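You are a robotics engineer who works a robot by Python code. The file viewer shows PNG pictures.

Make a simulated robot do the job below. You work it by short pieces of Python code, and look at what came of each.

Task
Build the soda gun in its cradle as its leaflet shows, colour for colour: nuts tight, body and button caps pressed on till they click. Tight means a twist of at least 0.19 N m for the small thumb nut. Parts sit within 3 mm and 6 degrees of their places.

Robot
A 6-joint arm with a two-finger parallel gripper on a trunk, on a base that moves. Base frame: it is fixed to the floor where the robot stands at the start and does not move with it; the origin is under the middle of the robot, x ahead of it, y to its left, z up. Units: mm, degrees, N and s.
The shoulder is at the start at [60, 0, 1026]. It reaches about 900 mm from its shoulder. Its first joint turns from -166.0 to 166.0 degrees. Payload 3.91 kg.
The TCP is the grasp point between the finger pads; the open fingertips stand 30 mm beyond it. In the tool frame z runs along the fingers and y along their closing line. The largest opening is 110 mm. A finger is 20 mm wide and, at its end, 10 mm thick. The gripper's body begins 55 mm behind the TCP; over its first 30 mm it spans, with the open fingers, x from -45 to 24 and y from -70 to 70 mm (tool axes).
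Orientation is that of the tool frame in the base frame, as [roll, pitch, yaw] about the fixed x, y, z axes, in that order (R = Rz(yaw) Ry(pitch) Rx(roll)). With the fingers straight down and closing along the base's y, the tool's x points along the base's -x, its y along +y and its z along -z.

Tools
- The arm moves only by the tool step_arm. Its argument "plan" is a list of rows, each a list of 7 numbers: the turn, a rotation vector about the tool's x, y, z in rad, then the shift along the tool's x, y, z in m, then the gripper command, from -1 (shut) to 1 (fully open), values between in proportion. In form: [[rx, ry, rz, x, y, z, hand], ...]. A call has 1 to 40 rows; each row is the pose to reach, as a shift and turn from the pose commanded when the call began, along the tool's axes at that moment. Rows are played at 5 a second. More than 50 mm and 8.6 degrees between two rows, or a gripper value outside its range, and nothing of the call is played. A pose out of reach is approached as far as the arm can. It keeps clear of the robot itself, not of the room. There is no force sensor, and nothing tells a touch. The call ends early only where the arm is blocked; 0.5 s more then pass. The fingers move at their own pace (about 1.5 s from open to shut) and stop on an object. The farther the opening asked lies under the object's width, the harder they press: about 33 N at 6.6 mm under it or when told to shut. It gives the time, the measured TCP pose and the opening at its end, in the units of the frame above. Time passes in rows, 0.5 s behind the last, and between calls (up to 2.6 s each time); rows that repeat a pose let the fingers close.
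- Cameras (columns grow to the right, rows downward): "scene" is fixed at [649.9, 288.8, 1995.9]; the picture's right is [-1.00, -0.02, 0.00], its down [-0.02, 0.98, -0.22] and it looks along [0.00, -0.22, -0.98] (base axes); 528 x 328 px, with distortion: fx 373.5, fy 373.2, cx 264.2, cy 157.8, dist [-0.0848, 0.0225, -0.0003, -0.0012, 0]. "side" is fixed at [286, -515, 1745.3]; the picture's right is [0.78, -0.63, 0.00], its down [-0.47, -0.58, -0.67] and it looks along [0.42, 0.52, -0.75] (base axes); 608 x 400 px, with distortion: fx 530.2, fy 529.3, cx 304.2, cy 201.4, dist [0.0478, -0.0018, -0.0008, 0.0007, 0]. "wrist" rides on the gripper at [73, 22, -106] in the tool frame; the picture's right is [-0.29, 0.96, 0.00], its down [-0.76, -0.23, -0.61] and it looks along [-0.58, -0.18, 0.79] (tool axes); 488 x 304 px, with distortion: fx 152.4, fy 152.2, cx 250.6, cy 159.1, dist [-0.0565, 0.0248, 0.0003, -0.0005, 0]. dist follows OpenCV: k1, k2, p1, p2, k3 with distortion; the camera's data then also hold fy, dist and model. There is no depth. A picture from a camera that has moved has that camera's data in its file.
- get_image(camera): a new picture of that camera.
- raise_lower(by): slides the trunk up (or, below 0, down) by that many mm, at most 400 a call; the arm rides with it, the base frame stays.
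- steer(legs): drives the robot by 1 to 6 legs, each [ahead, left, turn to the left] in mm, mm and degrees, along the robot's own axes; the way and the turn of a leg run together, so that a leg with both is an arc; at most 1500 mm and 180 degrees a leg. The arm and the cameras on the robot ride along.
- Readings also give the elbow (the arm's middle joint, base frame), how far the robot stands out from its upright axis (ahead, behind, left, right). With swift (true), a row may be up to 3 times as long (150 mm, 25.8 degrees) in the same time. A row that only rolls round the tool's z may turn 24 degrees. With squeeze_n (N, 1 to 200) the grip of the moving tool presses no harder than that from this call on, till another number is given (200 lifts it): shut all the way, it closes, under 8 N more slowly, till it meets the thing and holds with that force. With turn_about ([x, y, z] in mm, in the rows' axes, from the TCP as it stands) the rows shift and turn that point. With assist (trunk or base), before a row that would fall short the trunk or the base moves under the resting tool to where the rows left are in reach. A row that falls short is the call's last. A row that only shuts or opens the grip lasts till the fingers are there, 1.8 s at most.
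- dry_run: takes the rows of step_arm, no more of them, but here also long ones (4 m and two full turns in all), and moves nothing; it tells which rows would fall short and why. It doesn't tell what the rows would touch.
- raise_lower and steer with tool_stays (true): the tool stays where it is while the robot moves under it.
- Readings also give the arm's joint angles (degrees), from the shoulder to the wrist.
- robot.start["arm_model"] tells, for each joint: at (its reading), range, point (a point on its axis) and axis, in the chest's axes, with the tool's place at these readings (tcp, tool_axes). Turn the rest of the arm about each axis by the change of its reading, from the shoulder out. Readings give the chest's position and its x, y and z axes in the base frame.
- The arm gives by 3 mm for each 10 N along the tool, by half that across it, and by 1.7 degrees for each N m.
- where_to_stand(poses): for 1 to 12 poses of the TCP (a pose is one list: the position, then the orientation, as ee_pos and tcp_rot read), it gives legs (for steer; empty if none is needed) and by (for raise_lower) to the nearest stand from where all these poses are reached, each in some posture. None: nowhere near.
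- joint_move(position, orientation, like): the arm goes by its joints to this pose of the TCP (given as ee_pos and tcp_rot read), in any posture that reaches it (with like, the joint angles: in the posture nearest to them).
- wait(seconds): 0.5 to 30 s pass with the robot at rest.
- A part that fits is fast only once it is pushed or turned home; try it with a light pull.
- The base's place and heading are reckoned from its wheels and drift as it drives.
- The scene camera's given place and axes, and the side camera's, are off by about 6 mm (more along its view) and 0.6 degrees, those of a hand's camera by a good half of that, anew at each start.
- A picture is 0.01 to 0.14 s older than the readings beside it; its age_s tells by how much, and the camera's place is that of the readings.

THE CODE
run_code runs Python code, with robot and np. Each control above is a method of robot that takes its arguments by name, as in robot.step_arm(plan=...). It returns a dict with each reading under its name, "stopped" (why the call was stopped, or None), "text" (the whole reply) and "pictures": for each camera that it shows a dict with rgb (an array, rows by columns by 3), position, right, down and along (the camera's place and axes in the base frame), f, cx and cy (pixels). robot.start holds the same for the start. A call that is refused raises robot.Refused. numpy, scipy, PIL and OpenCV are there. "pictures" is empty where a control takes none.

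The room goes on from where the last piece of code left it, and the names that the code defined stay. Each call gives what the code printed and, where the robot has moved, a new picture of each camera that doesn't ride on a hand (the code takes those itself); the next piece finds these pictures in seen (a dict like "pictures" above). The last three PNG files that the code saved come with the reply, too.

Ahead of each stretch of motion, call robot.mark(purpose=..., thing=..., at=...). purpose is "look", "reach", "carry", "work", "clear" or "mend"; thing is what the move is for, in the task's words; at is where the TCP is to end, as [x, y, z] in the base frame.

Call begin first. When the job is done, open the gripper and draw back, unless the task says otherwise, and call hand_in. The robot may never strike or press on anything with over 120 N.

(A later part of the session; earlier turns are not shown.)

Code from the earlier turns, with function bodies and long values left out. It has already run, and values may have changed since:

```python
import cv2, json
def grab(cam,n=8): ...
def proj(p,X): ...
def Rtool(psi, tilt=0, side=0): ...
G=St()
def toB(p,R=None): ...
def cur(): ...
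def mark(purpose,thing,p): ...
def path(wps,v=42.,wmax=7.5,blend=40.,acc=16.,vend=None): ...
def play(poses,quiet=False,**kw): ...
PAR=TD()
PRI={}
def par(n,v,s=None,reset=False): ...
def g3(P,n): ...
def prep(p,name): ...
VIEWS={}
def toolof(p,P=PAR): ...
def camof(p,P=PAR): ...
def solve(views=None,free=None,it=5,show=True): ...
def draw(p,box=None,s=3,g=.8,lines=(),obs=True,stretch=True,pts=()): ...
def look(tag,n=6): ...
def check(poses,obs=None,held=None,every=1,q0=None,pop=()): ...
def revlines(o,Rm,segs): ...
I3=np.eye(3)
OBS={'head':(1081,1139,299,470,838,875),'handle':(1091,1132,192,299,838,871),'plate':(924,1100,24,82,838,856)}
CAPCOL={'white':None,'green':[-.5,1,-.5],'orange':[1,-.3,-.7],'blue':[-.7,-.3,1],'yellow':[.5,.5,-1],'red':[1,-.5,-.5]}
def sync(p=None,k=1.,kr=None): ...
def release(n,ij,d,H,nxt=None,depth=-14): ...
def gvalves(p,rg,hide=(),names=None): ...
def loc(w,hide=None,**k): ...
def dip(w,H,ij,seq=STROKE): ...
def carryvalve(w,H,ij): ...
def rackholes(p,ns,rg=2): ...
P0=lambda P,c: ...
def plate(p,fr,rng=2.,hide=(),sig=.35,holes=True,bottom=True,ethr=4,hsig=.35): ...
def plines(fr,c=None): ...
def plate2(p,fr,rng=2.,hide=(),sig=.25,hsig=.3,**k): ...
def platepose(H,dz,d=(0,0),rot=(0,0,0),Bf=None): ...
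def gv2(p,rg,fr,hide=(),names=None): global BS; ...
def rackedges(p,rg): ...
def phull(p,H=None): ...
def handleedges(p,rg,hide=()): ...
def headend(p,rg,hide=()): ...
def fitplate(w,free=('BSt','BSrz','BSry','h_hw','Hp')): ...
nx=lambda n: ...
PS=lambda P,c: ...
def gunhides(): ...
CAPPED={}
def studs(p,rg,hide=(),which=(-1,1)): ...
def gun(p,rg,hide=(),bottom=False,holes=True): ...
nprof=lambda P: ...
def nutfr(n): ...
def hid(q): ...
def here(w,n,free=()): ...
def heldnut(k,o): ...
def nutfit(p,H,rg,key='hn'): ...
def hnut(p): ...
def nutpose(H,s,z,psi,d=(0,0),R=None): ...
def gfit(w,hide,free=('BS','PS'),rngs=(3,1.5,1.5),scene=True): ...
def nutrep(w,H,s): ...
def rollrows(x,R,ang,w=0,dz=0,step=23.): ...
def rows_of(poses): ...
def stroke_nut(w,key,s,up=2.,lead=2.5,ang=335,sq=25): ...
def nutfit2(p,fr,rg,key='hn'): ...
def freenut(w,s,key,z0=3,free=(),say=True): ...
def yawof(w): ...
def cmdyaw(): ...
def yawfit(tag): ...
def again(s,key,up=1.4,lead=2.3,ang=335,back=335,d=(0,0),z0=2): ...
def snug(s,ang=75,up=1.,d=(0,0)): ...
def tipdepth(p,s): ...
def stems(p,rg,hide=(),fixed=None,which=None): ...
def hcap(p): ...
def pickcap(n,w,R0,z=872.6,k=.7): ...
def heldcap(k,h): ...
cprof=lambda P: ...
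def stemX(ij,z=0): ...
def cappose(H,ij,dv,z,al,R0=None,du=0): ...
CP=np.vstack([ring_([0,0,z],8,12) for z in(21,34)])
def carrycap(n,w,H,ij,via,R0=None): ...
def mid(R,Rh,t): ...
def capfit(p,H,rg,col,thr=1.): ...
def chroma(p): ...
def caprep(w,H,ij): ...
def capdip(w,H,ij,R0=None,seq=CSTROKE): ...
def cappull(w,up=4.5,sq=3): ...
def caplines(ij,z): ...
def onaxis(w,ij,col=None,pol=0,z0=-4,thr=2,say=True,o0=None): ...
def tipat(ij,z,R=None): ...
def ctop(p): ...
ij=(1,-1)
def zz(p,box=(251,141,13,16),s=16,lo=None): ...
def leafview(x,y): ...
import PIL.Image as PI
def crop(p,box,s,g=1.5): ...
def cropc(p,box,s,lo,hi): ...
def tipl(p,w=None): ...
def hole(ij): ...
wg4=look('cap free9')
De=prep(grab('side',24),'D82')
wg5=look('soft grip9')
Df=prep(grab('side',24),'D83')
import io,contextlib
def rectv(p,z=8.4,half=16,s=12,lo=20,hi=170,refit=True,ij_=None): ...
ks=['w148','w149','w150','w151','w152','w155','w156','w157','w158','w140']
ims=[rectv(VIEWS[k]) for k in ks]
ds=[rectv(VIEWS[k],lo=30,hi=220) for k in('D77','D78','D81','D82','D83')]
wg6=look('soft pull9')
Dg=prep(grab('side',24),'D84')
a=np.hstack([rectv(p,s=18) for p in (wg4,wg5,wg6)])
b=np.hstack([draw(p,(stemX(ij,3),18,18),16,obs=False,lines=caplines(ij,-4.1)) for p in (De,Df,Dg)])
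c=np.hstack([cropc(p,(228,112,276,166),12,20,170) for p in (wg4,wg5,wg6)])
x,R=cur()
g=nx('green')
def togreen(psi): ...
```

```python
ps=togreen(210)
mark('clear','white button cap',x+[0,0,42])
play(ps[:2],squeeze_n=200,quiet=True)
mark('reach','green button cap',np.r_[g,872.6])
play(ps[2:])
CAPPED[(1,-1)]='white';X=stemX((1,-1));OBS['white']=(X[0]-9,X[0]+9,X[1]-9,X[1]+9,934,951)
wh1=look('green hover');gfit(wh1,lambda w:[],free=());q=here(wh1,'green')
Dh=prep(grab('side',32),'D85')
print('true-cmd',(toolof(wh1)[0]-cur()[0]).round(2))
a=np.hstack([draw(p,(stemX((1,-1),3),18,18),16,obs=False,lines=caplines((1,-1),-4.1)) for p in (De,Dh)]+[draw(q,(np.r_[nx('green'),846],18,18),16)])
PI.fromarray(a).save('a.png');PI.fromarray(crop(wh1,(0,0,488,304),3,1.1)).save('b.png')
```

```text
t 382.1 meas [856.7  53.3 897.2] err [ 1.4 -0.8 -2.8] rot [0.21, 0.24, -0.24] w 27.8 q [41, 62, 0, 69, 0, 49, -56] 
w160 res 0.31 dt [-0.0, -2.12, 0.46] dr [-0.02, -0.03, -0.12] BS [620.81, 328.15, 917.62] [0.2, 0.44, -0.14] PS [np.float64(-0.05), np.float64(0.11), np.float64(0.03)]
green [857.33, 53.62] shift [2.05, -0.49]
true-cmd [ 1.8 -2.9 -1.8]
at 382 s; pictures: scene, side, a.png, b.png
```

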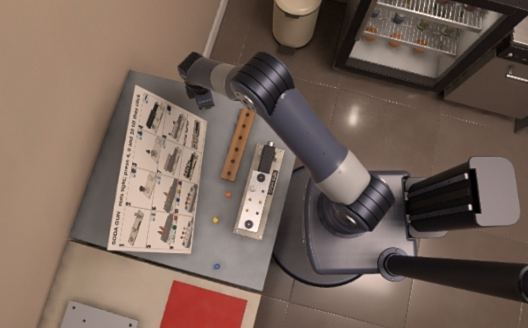

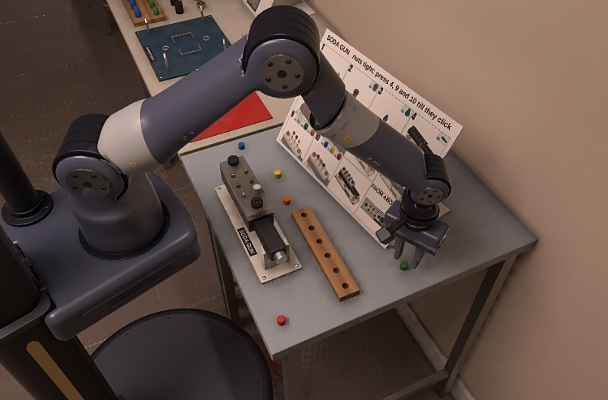

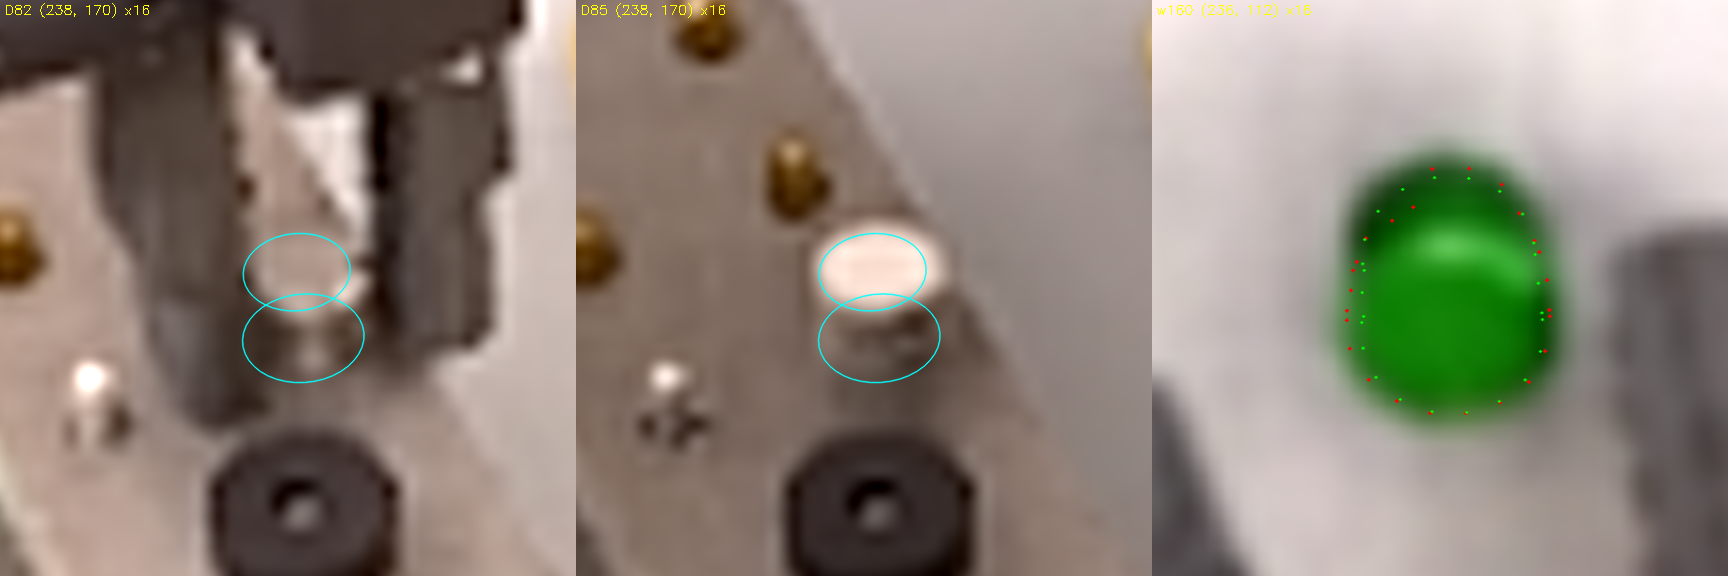

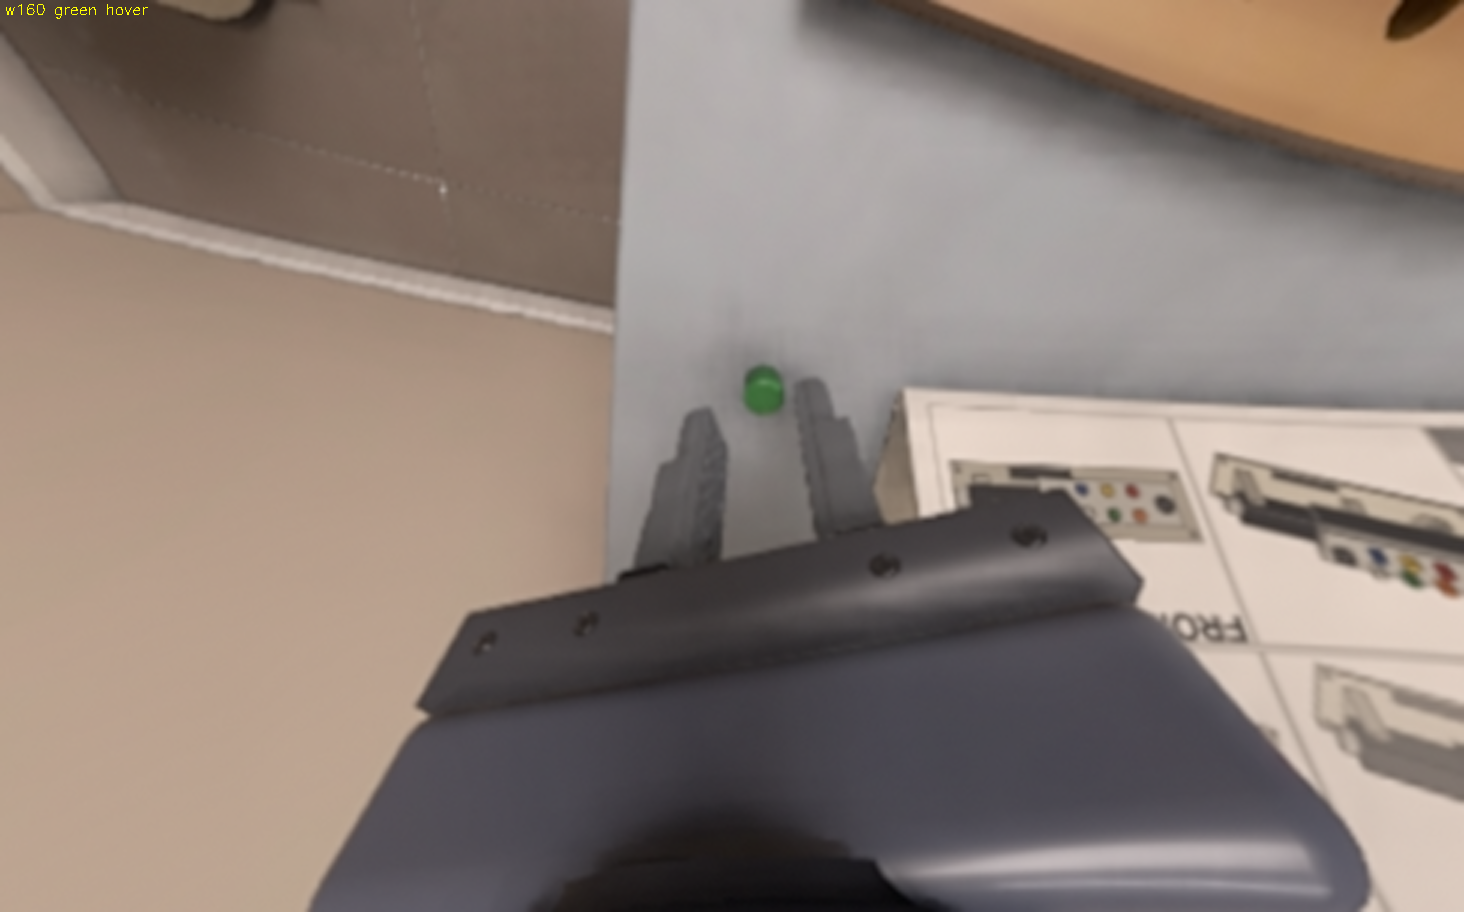

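```python
Rg=Rtool(210)
wh2,h=pickcap('green',wh1,Rg)
HC=heldcap('Cg',h)
def fitheld(w,k,H,n,show=True):
    q=dict(w);q['obs']={};x0=g3(PAR,k).copy()
    for rg in(2.5,1.5):
        capfit(q,H,rg,CAPCOL[n]);solve([q],lambda a:a in(k+'x',k+'z'),show=False)
    print('in hand',x0.round(2).tolist(),'->',g3(PAR,k).round(2).tolist(),{a:len(b['t']) for a,b in q['obs'].items()});return q
q=fitheld(wh2,'Cg',HC,'green')
o,Rm=HC(PAR,camof(wh2))
PI.fromarray(np.hstack([draw(q,(o+[0,0,6],18,18),16),draw(q,(o+[0,0,6],18,18),16,obs=False,lines=revlines(o,I3,cprof(PAR))[::3])])).save('a.png')
```

```text
true-cmd [1.82, -2.9, -1.78] rot [0.18, 0.15, -0.34]
t 384.1 meas [858.   55.7 872.4] err [ 0.7  2.1 -0.2] rot [-0.06, 0.31, 0.16] w 14.5 q [40, 64, 0, 69, 0, 47, -56] 
w161 res 0.41 dt [-0.0, -2.06, 0.56] dr [-0.01, -0.03, -0.1] BS [620.81, 328.15, 917.62] [0.2, 0.44, -0.14] PS [np.float64(-0.05), np.float64(0.11), np.float64(0.03)]
expected base in hand [0.28, 0.14, 33.64]
in hand [0.28, 0.0, 33.64] -> [0.5, 0.0, 33.73] {'cfar': 3, 'clow': 7}
at 384 s; pictures: scene, side, a.png
```

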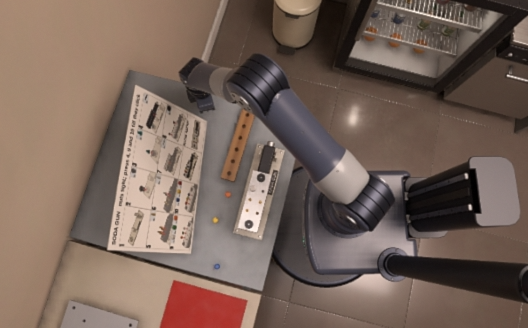

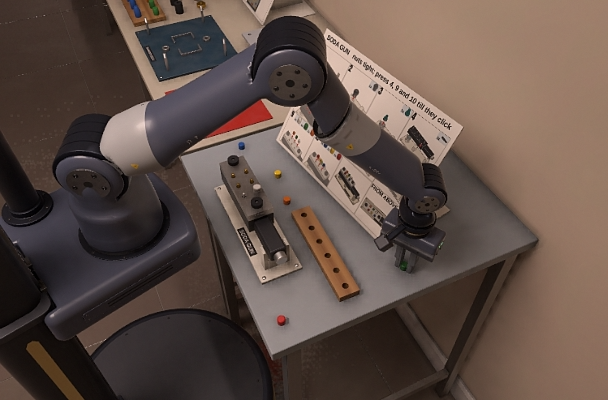

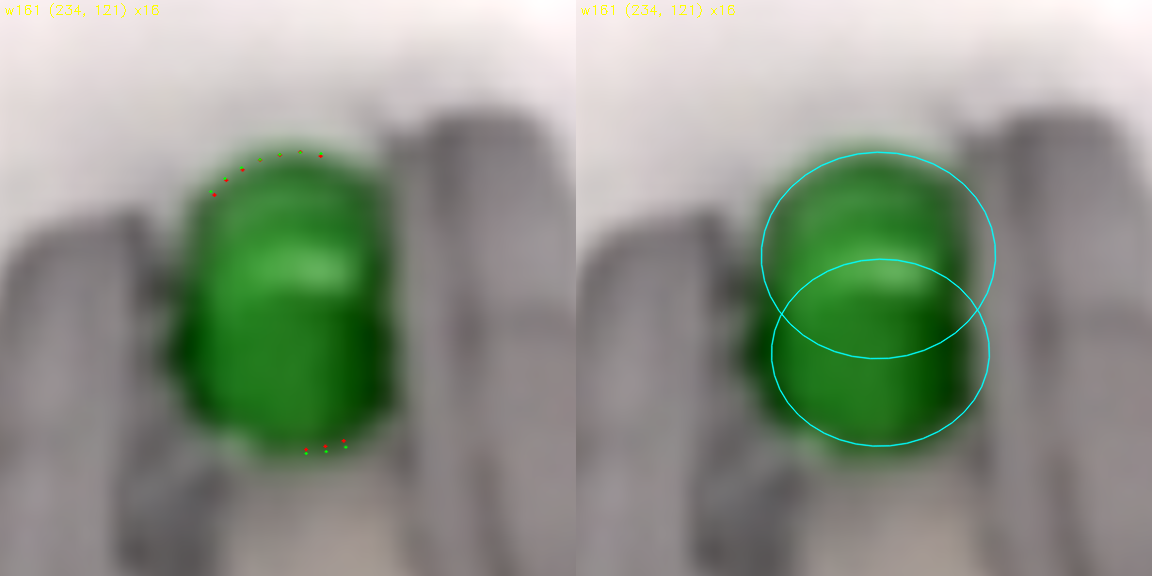

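```python
def carrycap(n,w,H,ij,via,R0=None,go=True,z=5):
    sync(w,k=.2,kr=.2);x,R=cur();ph,Rh=cappose(H,ij,0,z,0,R0)
    ps=path([(x+[0,0,45],R,0)]+via(x,R,ph,Rh)+[(ph+[0,0,28],Rh,0),(ph,Rh,0)],vend=8,wmax=8.3,acc=18)
    check(ps,held=CP,pop=('Tfing','Theld','greenfing','greenheld'))
    if not go: return
    mark('carry',n+' button cap',cappose(H,ij,0,-6,0,R0)[0]);play(ps)
    w=look(n+' over');gfit(w,hcap);caprep(w,H,ij);print('true-cmd',(toolof(w)[0]-cur()[0]).round(2));return w
OBS.pop('green',None)
ij=(1,0)
via=lambda x,R,ph,Rh:[([800,70,985],mid(R,Rh,.2),0),([680,270,1015],mid(R,Rh,.85),0)]
carrycap('green',wh2,HC,ij,via,go=False)
```

```text
true-cmd [0.47, 0.03, 0.71] rot [-0.01, 0.27, 0.04]
15 rows; max dq 9 qmin [7.0, 20.0, 0.0, 69.0, -0.0, 30.0, -56.0] qmax [42.0, 63.0, 0.0, 125.0, -0.0, 51.0, 8.0] end [7.0, 24.0, 0.0, 125.0, -0.0, 30.0, 8.0]
   v4held:5@14 v4fing:8@14 headheld:12@14 whitefing:13@14 whiteheld:15@13 headfing:16@14 v6fing:18@14
at 384 s; pictures: none, as the robot has not moved
```

```python
G.p,G.R=G.log[-1][0].copy(),G.log[-1][1].copy()
wh3=carrycap('green',wh2,HC,ij,via)
q=fitheld(wh3,'Cg',HC,'green');caprep(wh3,HC,ij)
o,Rm=HC(PAR,camof(wh3))
PI.fromarray(np.hstack([draw(q,(o+[0,0,6],18,18),16),draw(q,(o+[0,0,6],18,18),16,obs=False,lines=revlines(o,I3,cprof(PAR))[::3]+hole(ij)),rectv(wh3,s=18,ij_=(1,-1),lo=20,hi=230)])).save('a.png')
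```

```text
true-cmd [0.47, 0.03, 0.71] rot [-0.01, 0.27, 0.04]
15 rows; max dq 9 qmin [7.0, 20.0, 0.0, 69.0, -0.0, 30.0, -56.0] qmax [42.0, 63.0, 0.0, 125.0, -0.0, 51.0, 8.0] end [7.0, 24.0, 0.0, 125.0, -0.0, 30.0, 8.0]
   v4held:5@14 v4fing:8@14 headheld:12@14 whitefing:13@14 whiteheld:15@13 headfing:16@14 v6fing:18@14
t 388.0 meas [633.4 331.4 979.2] err [-2.9  3.1 -0.6] rot [-0.1, -0.0, 0.36] w 14.5 q [6, 24, 0, 125, 0, 30, 9] 
w162 res 0.19 dt [-0.16, -0.4, 0.45] dr [-0.07, -0.04, 0.04] BS [621.41, 328.09, 917.93] [0.1, 0.35, 0.08] PS [np.float64(0.1), np.float64(0.1), np.float64(0.11)]
cap base - stem top [-3.44, 2.22, 4.39] cmd deficit -0.28
true-cmd [-3.   2.4 -0.3]
in hand [0.5, 0.0, 33.73] -> [0.47, 0.0, 33.72] {'cfar': 3, 'clow': 7}
cap base - stem top [-3.4, 2.22, 4.41] cmd deficit -0.28
at 388 s; pictures: scene, side, a.png
```

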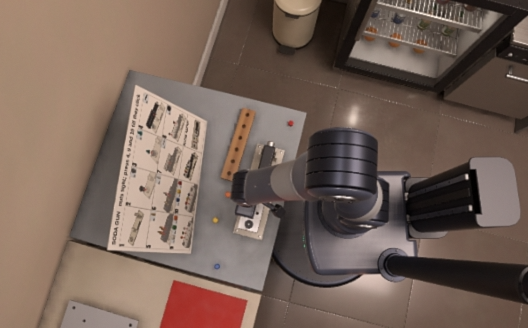

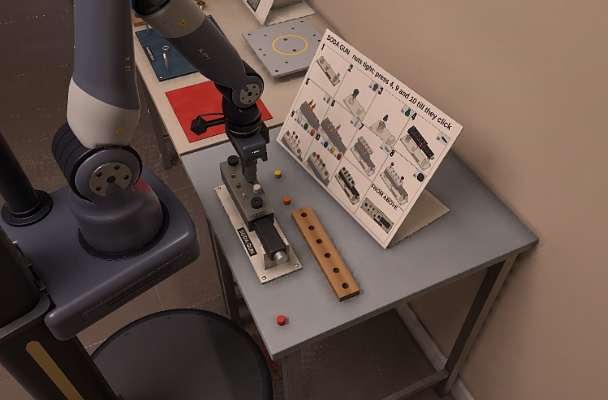

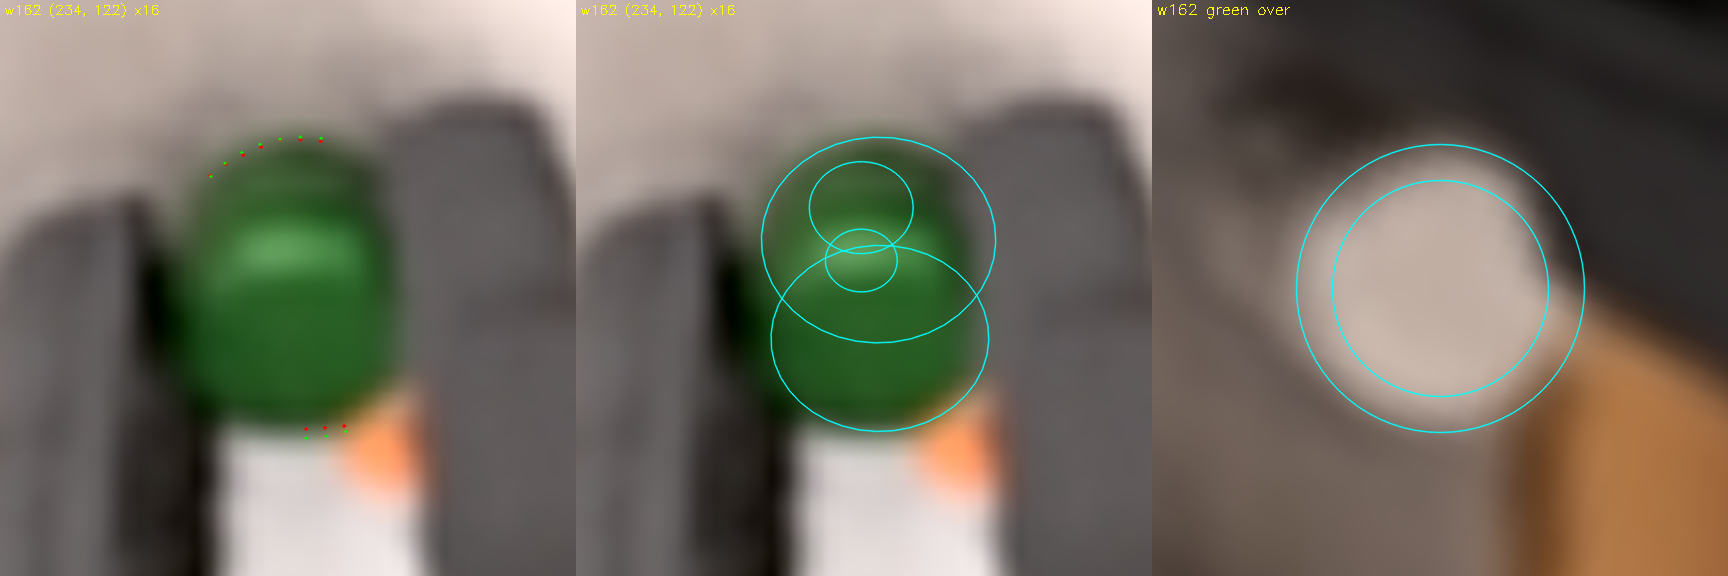

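```python
def centre(w,n,H,ij,z=2.5,k=.75,R0=None):
    sync(w,k=[k,k,.6],kr=.5)
    play([(*cappose(H,ij,0,z+.7,0,R0),0),(*cappose(H,ij,0,z,0,R0),0)])
    w=look(n+' centred');gfit(w,hcap);d=caprep(w,H,ij);print('true-cmd',(toolof(w)[0]-cur()[0]).round(2));return w,d
wh4,d=centre(wh3,'green',HC,ij)
```

```text
true-cmd [-2.95, 2.39, -0.28] rot [-0.19, -0.05, 0.34]
t 388.8 meas [636.9 329.3 976.4] err [-0.   1.  -1.2] rot [-0.2, 0.1, -0.24] w 14.5 q [7, 25, 0, 125, 0, 30, 9] 
w163 res 0.18 dt [0.01, -1.39, 0.1] dr [-0.0, -0.05, 0.08] BS [621.37, 328.06, 917.91] [0.09, 0.32, 0.01] PS [np.float64(0.09), np.float64(0.09), np.float64(0.08)]
cap base - stem top [-0.06, -0.65, 1.22] cmd deficit -1.29
true-cmd [-0.1 -0.6 -1.3]
at 389 s; pictures: scene, side
```

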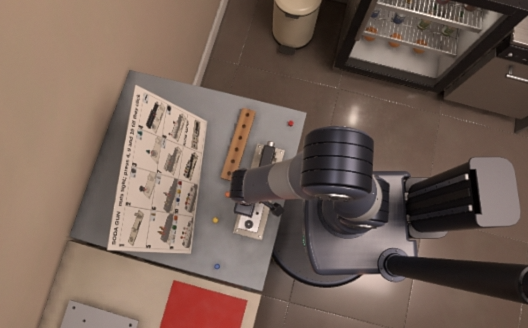

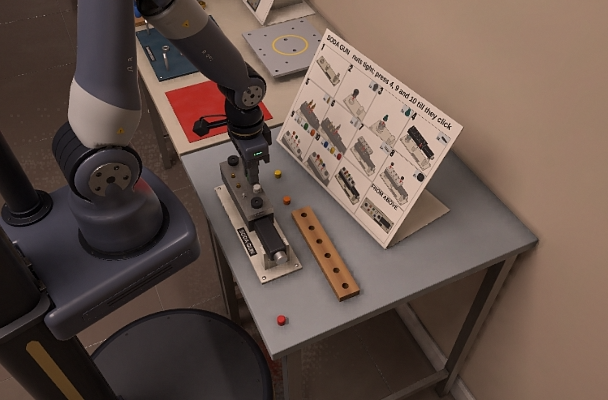

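```python
def enter(w,n,H,ij,z=-5.2,R0=None,k=.6):
    sync(w,k=[k,k,.5],kr=.4)
    mark('work',n+' button cap',cappose(H,ij,0,-6,0,R0)[0])
    play([(*cappose(H,ij,0,zz_,0,R0),0) for zz_ in np.linspace(.8,z,4)])
    w=look(n+' on');gfit(w,hcap);d=caprep(w,H,ij);print('true-cmd',(toolof(w)[0]-cur()[0]).round(2));return w,d
wh5,d=enter(wh4,'green',HC,ij)
PI.fromarray(np.hstack([cropc(p,(228,112,276,166),12,10,170) for p in (wh4,wh5)])).save('a.png')
```

```text
true-cmd [-0.11, -0.57, -1.29] rot [-0.21, 0.03, -0.11]
t 390.0 meas [637.8 329.2 970.9] err [1.  0.9 1. ] rot [-0.2, 0.1, -0.24] w 14.5 q [6, 26, 0, 125, 0, 29, 9] 
w164 res 0.19 dt [0.27, -0.87, -0.79] dr [0.09, 0.02, 0.09] BS [621.55, 327.98, 917.87] [0.12, 0.4, 0.03] PS [np.float64(0.14), np.float64(0.07), np.float64(0.09)]
cap base - stem top [0.76, -0.19, -4.87] cmd deficit 0.26
true-cmd [ 1.1 -0.2  0.3]
at 390 s; pictures: scene, side, a.png
```

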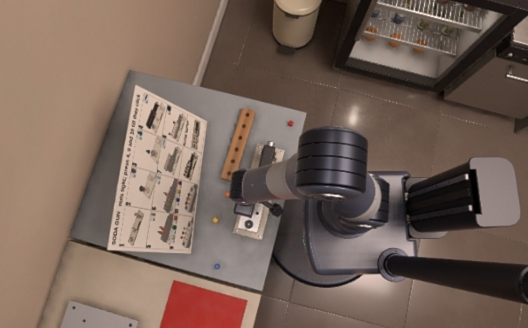

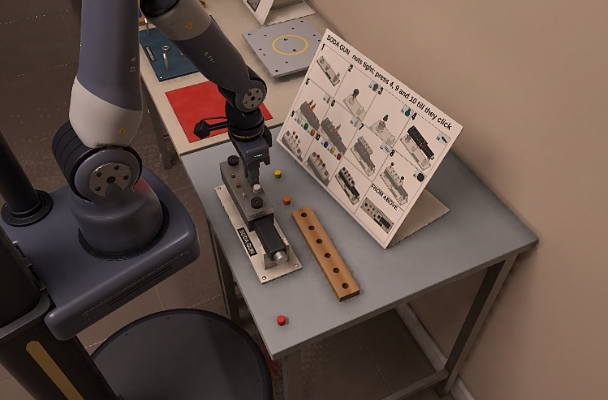

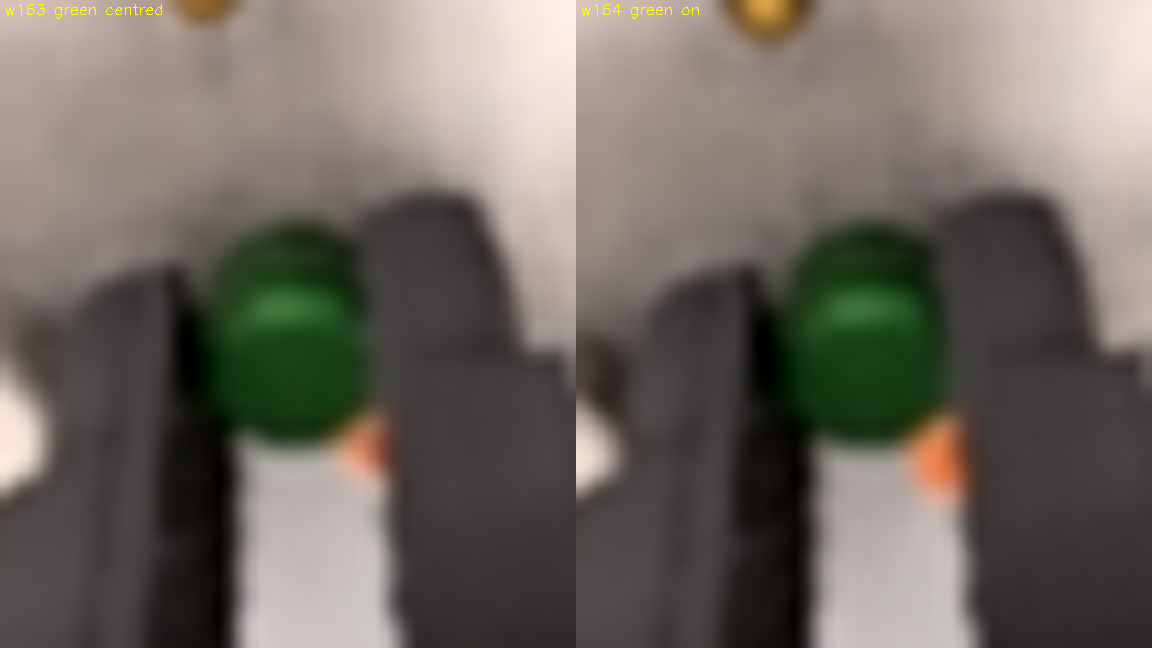

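```python
def presscap(w,n,H,ij,z=-11.8,R0=None,k=.5):
    sync(w,k=[k,k,0],kr=.3)
    mark('work',n+' button cap',cappose(H,ij,0,-6,0,R0)[0])
    play([(*cappose(H,ij,0,zz_,0,R0),0) for zz_ in (-7,-8.8,-10.4,z,z,z)])
    w=look(n+' pressed');gfit(w,hcap);d=caprep(w,H,ij);print('true-cmd',(toolof(w)[0]-cur()[0]).round(2));return w,d
wh6,d=presscap(wh5,'green',HC,ij)
HT=heldcap('Ct',g3(PAR,'Cg'));PRI['Ctx']=(PAR['Cgx'],.02);PRI['Ctz']=(PAR['Cgz'],3)
for p in (wh5,wh6): fitheld(p,'Ct',HT,'green')
PI.fromarray(np.hstack([cropc(p,(228,112,276,166),12,10,170) for p in (wh5,wh6)])).save('a.png')
```

```text
true-cmd [1.09, -0.21, 0.26] rot [-0.12, 0.15, -0.09]
t 391.3 meas [637.8 329.5 970. ] err [0.9 1.3 6.8] rot [-0.0, -0.1, -0.04] w 14.5 q [7, 27, 0, 125, 0, 28, 8] 
w165 res 0.18 dt [-0.27, -1.28, -1.8] dr [-0.02, 0.0, 0.04] BS [621.36, 327.92, 917.9] [0.11, 0.4, 0.0] PS [np.float64(0.09), np.float64(0.06), np.float64(0.08)]
cap base - stem top [1.04, 0.06, -6.18] cmd deficit 5.66
true-cmd [ 0.9 -0.   5.7]
in hand [0.47, 0.0, 33.72] -> [0.47, 0.0, 33.77] {'cfar': 3, 'clow': 7}
in hand [0.47, 0.0, 33.77] -> [0.47, 0.0, 33.72] {'cfar': 3, 'clow': 7}
at 391 s; pictures: scene, side, a.png
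```

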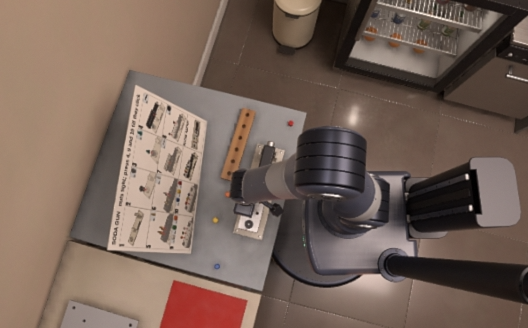

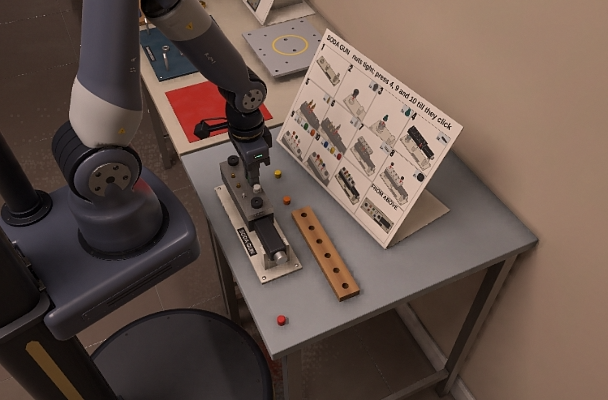

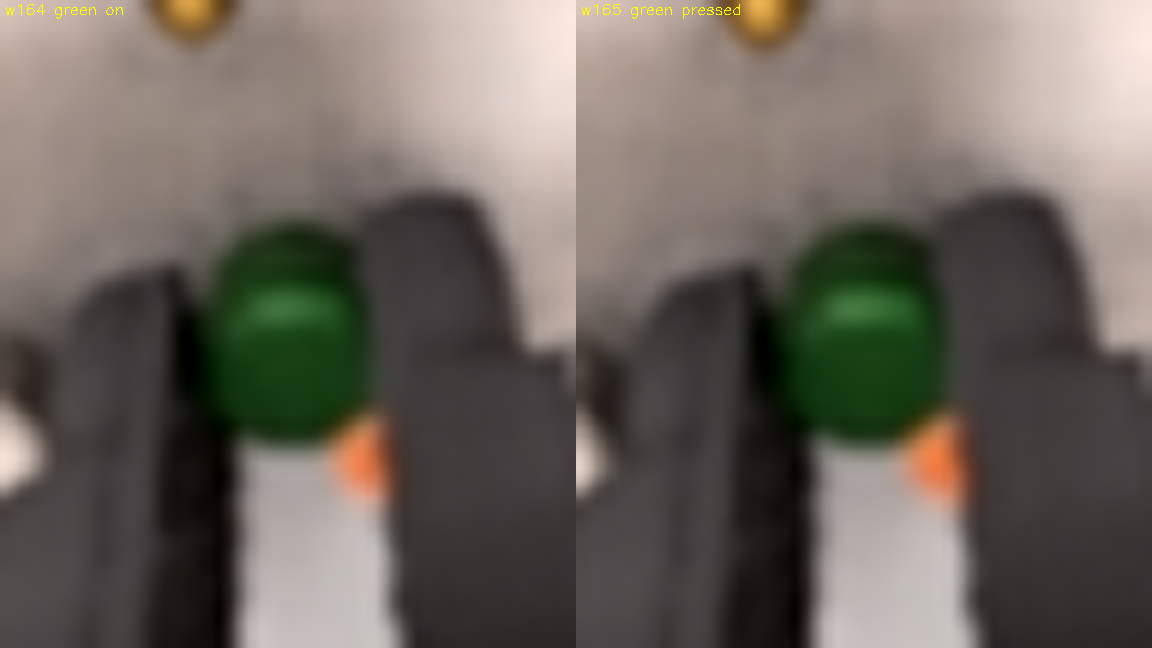

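```python
def softpull(w,n,H,ij,up=5.,wo=20.5):
    x,R=cur();t=toolof(w)[0];dz=t[2]-x[2]
    mark('work',n+' button cap (light pull)',t+[0,0,up])
    play([(x+[0,0,dz*.45],R,0),(x+[0,0,dz-1.2],R,0),(x+[0,0,dz-1.2],R,wo),(x+[0,0,dz],R,wo)],quiet=True)
    x,R=cur()
    play([(x,R,0),(x,R,0)]+[(x+[0,0,z],R,0) for z in np.linspace(0,up,5)[1:]],squeeze_n=1.5)
    w2=look(n+' pull');gfit(w2,hcap);rise=toolof(w2)[0][2]-t[2]
    print('hand rose',round(rise,2),'moved',(toolof(w2)[0]-t)[:2].round(2),'true-cmd',(toolof(w2)[0]-cur()[0]).round(2))
    return w2
wh7=softpull(wh6,'green',HC,ij)
def pullrep(w0,w2,n,H,ij):
    o0,_=H(PAR,camof(w0));o1,_=H(PAR,camof(w2))
    a=[draw(w0,(o0+[0,0,6],16,16),16,obs=False,lines=revlines(o0,I3,cprof(PAR))[::3]),draw(w2,(o0+[0,0,6],16,16),16,obs=False,lines=revlines(o0,I3,cprof(PAR))[::3]),draw(w2,(o0+[0,0,6],16,16),16,obs=False,lines=revlines(o1,I3,cprof(PAR))[::3])]
    b=[cv2.resize(cropc(p,(232,118,272,158),12,10,170),(512,512)) for p in (w0,w2,w2)]
    PI.fromarray(np.vstack([np.hstack(a),np.hstack(b)])).save('a.png')
    par('Kz',0,5,True);par('Kx',0,.02,True);par('Ky',0,.02,True)
    Hk=lambda P,c:(o0+[P['Kx'],P['Ky'],P['Kz']],I3)
    for p in(w0,w2):
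        PAR['Kz']=0.;q=dict(p);q['obs']={}
        for rg in(3.5,2,1.5): capfit(q,Hk,rg,CAPCOL[n]);solve([q],lambda a:a[0]=='K',show=False)
        print(p['name'],'cap above its pressed place',round(PAR['Kz'],2),{a:len(b['t']) for a,b in q['obs'].items()})
pullrep(wh6,wh7,'green',HC,ij)
```

```text
t 394.8 meas [638.2 329.  973.1] err [ 1.2  0.8 -0.8] rot [-0.0, 0.1, 0.16] w 15.7 q [7, 26, 0, 125, 0, 29, 8] 
w166 res 0.20 dt [-0.14, -0.81, 0.15] dr [0.07, 0.01, 0.09] BS [621.61, 328.34, 917.85] [0.11, 0.44, 0.04] PS [np.float64(0.15), np.float64(0.16), np.float64(0.09)]
hand rose 4.19 moved [-0.3  0.2] true-cmd [ 0.6  0.2 -0.8]
w165 cap above its pressed place -0.02 {'cfar': 3, 'clow': 7}
w166 cap above its pressed place 5.55 {'cfar': 5, 'clow': 8}
at 395 s; pictures: scene, side, a.png
```

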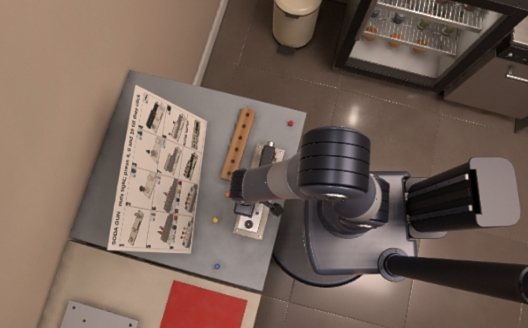

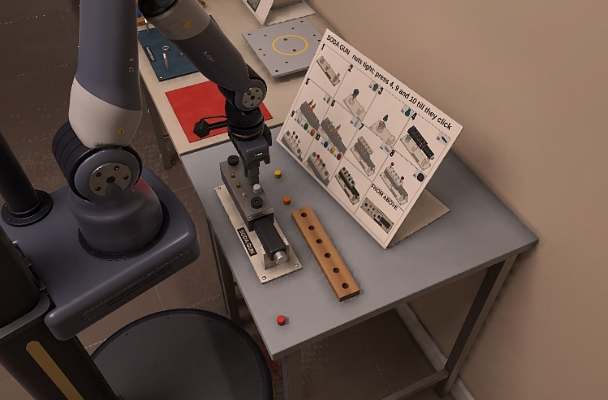

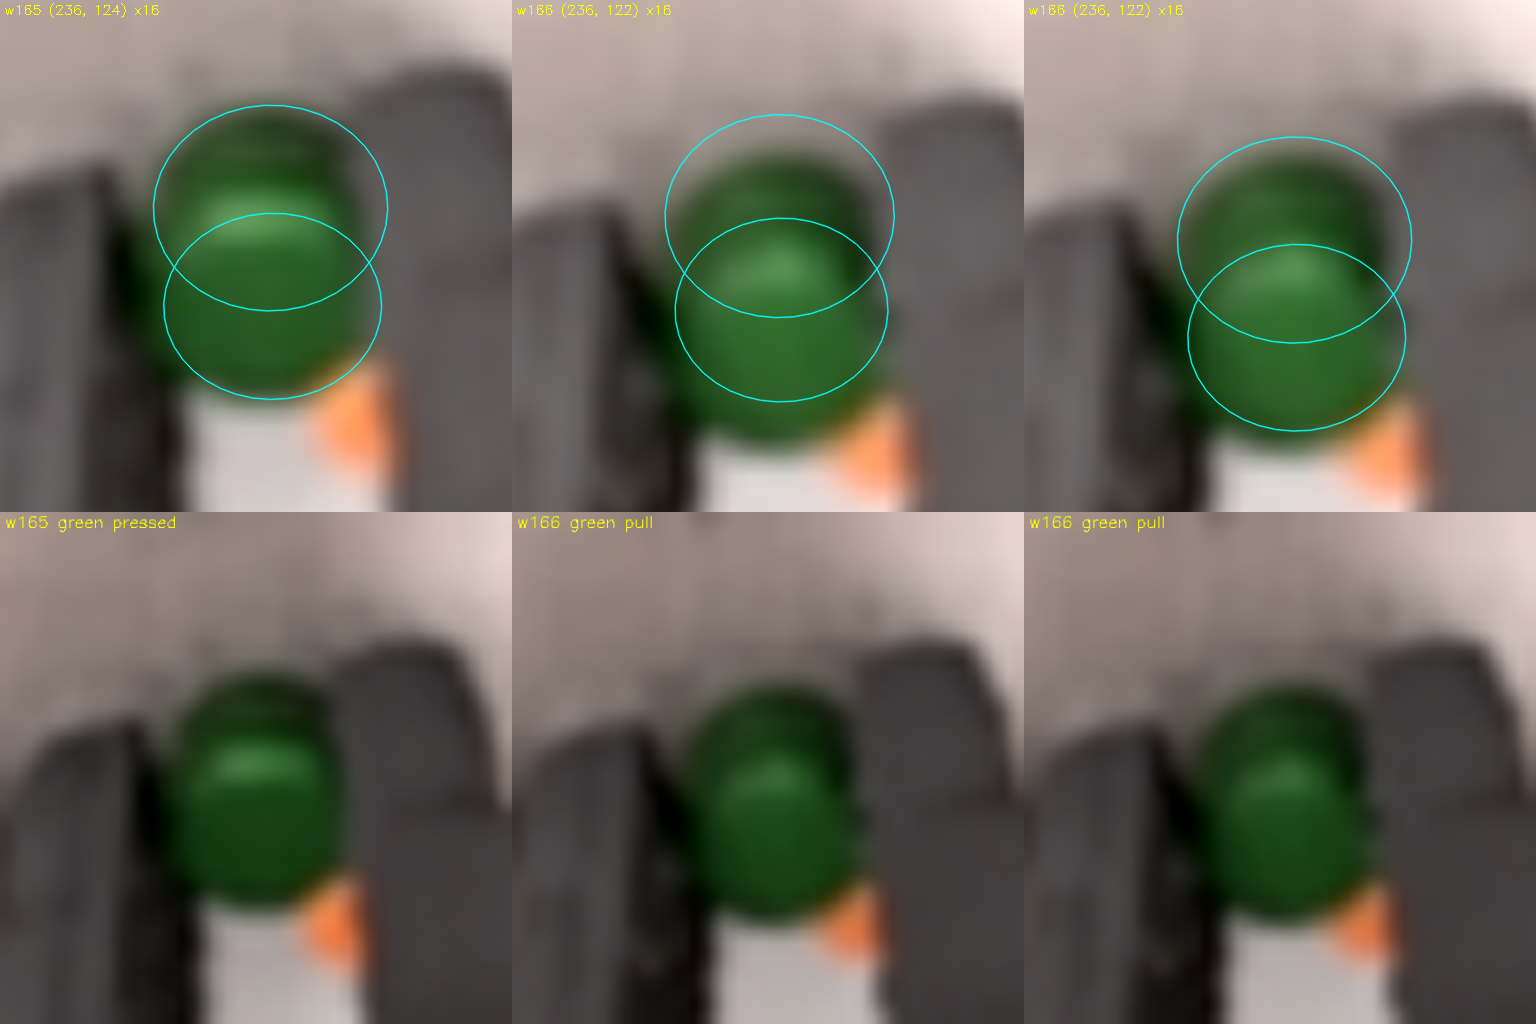

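```python
def inhandview(p,lo=10,hi=190):
    c=camof(p);o=c['t']+c['R']@np.array([.47,0,33.72]);Rm=c['R']@np.diag([1.,-1,-1])
    im=draw(p,(251,141,13,17),12,obs=False,lines=revlines(o,Rm,cprof(PAR))[::3])
    with contextlib.redirect_stdout(io.StringIO()):
        if toolof(p)[0][2]>940: gfit(p,hcap)
    k=(1,0) if p['id']>160 else (1,-1)
    cv2.putText(im,p['tag'],(4,34),0,.5,(255,255,0),1);cv2.putText(im,str((toolof(p)[0]-stemX(k)).round(1)),(4,54),0,.5,(255,255,0),1);return im
ks=[109,110,111,112,113,114,115,120,122,126,128,131,137,138,147,156,161,165]
ims=[inhandview(VIEWS['w%d'%k]) for k in ks]
PI.fromarray(np.vstack([np.hstack(ims[i:i+6]) for i in (0,6,12)])).save('a.png')
with contextlib.redirect_stdout(io.StringIO()): gfit(wh7,hcap)
```

```text
at 395 s; pictures: a.png
```

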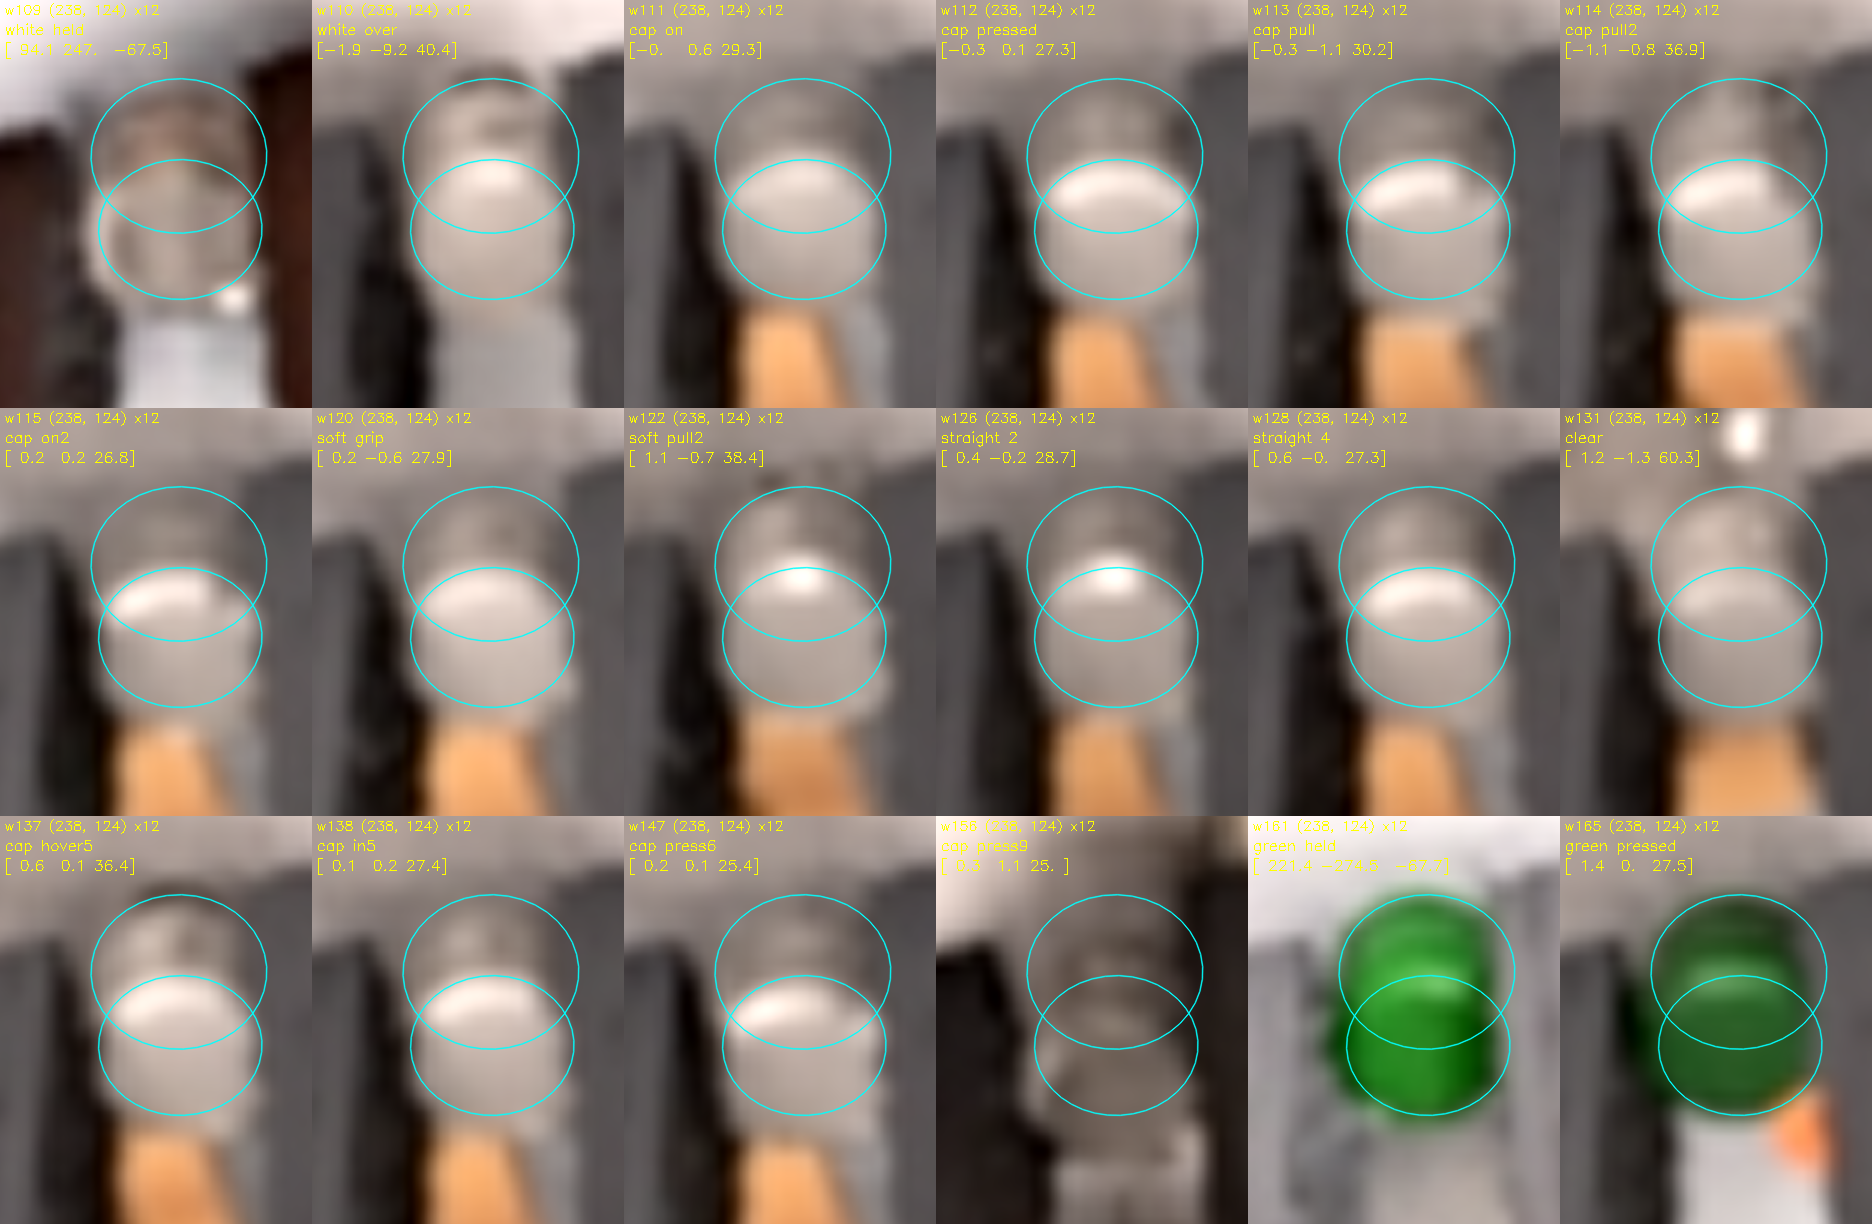

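```python
HC=heldcap('Ch',[.1,0,33.0]);PRI['Chx']=(.2,.5);PRI['Chz']=(33.,.8)
fitheld(wh7,'Ch',HC,'green');caprep(wh7,HC,ij)
sync(wh7,k=.4,kr=.3);x,R=cur()
mark('mend','green button cap (lift clear, set on again)',cappose(HC,ij,0,3,0)[0])
play([(x,R,0)]+[(*cappose(HC,ij,0,z,0),0) for z in (6,18,27,20,11,5.5,3)],squeeze_n=200)
wi1=look('green hover2');gfit(wi1,hcap);q=fitheld(wi1,'Ch',HC,'green');caprep(wi1,HC,ij);print('true-cmd',(toolof(wi1)[0]-cur()[0]).round(2))
PI.fromarray(np.hstack([inhandview(p) for p in (wh6,wh7,wi1)])).save('a.png')
```

```text
in hand [0.1, 0.0, 33.0] -> [-0.45, 0.0, 33.1] {'cfar': 4, 'clow': 8}
cap base - stem top [1.3, -0.09, -1.31] cmd deficit -0.81
true-cmd [0.59, 0.19, -0.81] rot [0.11, 0.09, 0.32]
t 396.7 meas [636.1 328.6 977.9] err [-0.1  0.   0.5] rot [-0.0, 0.1, 0.16] w 14.4 q [7, 25, 0, 125, 0, 30, 8] 
w167 res 0.20 dt [0.29, -1.48, 0.01] dr [0.0, -0.05, 0.08] BS [621.57, 328.33, 917.85] [0.09, 0.34, 0.04] PS [np.float64(0.14), np.float64(0.16), np.float64(0.09)]
in hand [-0.45, 0.0, 33.1] -> [-0.36, 0.0, 33.2] {'cfar': 4, 'clow': 7}
cap base - stem top [0.82, -1.21, 2.94] cmd deficit 0.07
true-cmd [ 0.8 -1.2  0.1]
at 397 s; pictures: scene, side, a.png
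```

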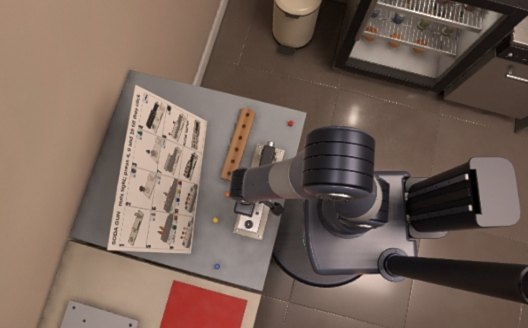

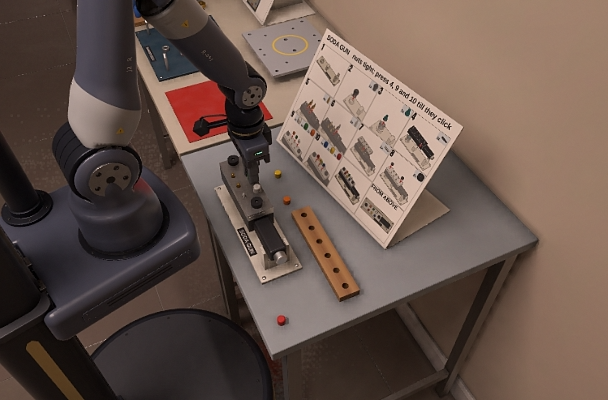

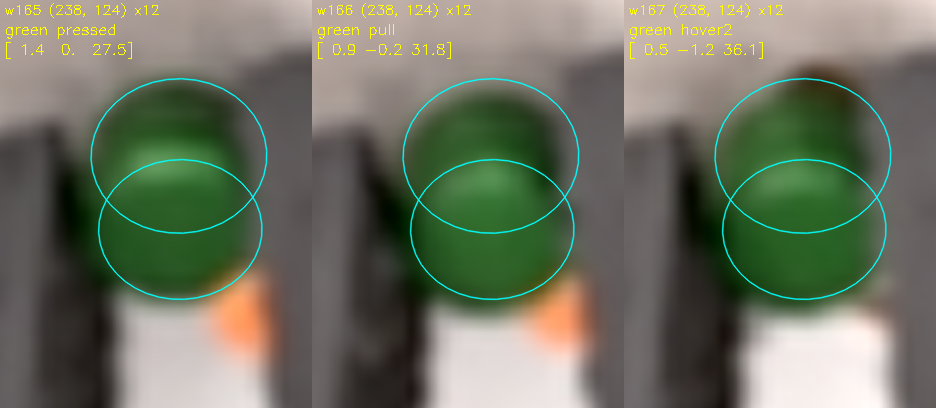

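```python
wi2,d=enter(wi1,'green',HC,ij,z=-5.5,k=.6)
assert d[2]<-3.5
wi3,d=presscap(wi2,'green',HC,ij,z=-12.6)
PI.fromarray(np.hstack([inhandview(p) for p in (wi1,wi2,wi3)])).save('a.png')
```

```text
true-cmd [0.85, -1.24, 0.08] rot [0.04, 0.07, 0.32]
t 397.8 meas [636.7 329.6 973.2] err [0.5 1.1 4.2] rot [0.1, -0.0, -0.24] w 14.4 q [7, 26, 0, 125, 0, 29, 8] 
w168 res 0.19 dt [0.01, -1.02, 0.04] dr [-0.03, 0.03, 0.09] BS [621.56, 328.17, 917.87] [0.1, 0.43, 0.05] PS [np.float64(0.14), np.float64(0.12), np.float64(0.1)]
cap base - stem top [-0.31, 0.15, -0.7] cmd deficit 4.79
true-cmd [-0.2 -0.1  4.8]
Traceback (most recent call last):
  File "code232", line 2, in <module>
    assert d[2]<-3.5
           ^^^^^^^^^
AssertionError
at 398 s; pictures: scene, side
```

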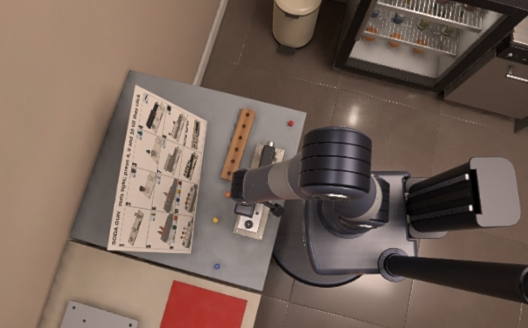

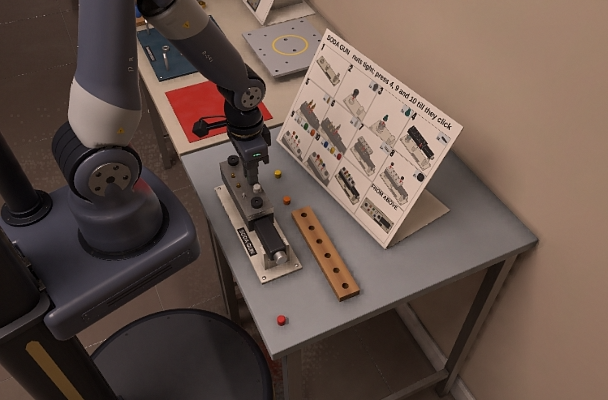

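```python
mark('mend','green button cap',cappose(HC,ij,0,-6,0)[0])
play([(*cappose(HC,ij,0,z,0,du=du),0) for z,du in ((-2,0),(.8,.3),(1.2,1.2),(-.5,1.2),(-2.2,1.2),(-4,1.),(-5.5,.6))])
wi3=look('green on3');gfit(wi3,hcap);d=caprep(wi3,HC,ij);print('true-cmd',(toolof(wi3)[0]-cur()[0]).round(2))
PI.fromarray(np.hstack([inhandview(p) for p in (wi1,wi2,wi3)])).save('a.png')
```

```text
t 399.4 meas [637.  330.7 970. ] err [0.2 2.3 1. ] rot [0.0, 0.1, -0.24] w 14.4 q [6, 26, 0, 125, 0, 29, 9] 
w169 res 0.22 dt [0.29, -0.82, -0.54] dr [0.03, -0.03, 0.08] BS [621.53, 328.28, 917.87] [0.11, 0.52, 0.03] PS [np.float64(0.13), np.float64(0.15), np.float64(0.09)]
cap base - stem top [0.55, 1.02, -4.24] cmd deficit 1.23
true-cmd [0.  1.1 1.2]
at 399 s; pictures: scene, side, a.png
```

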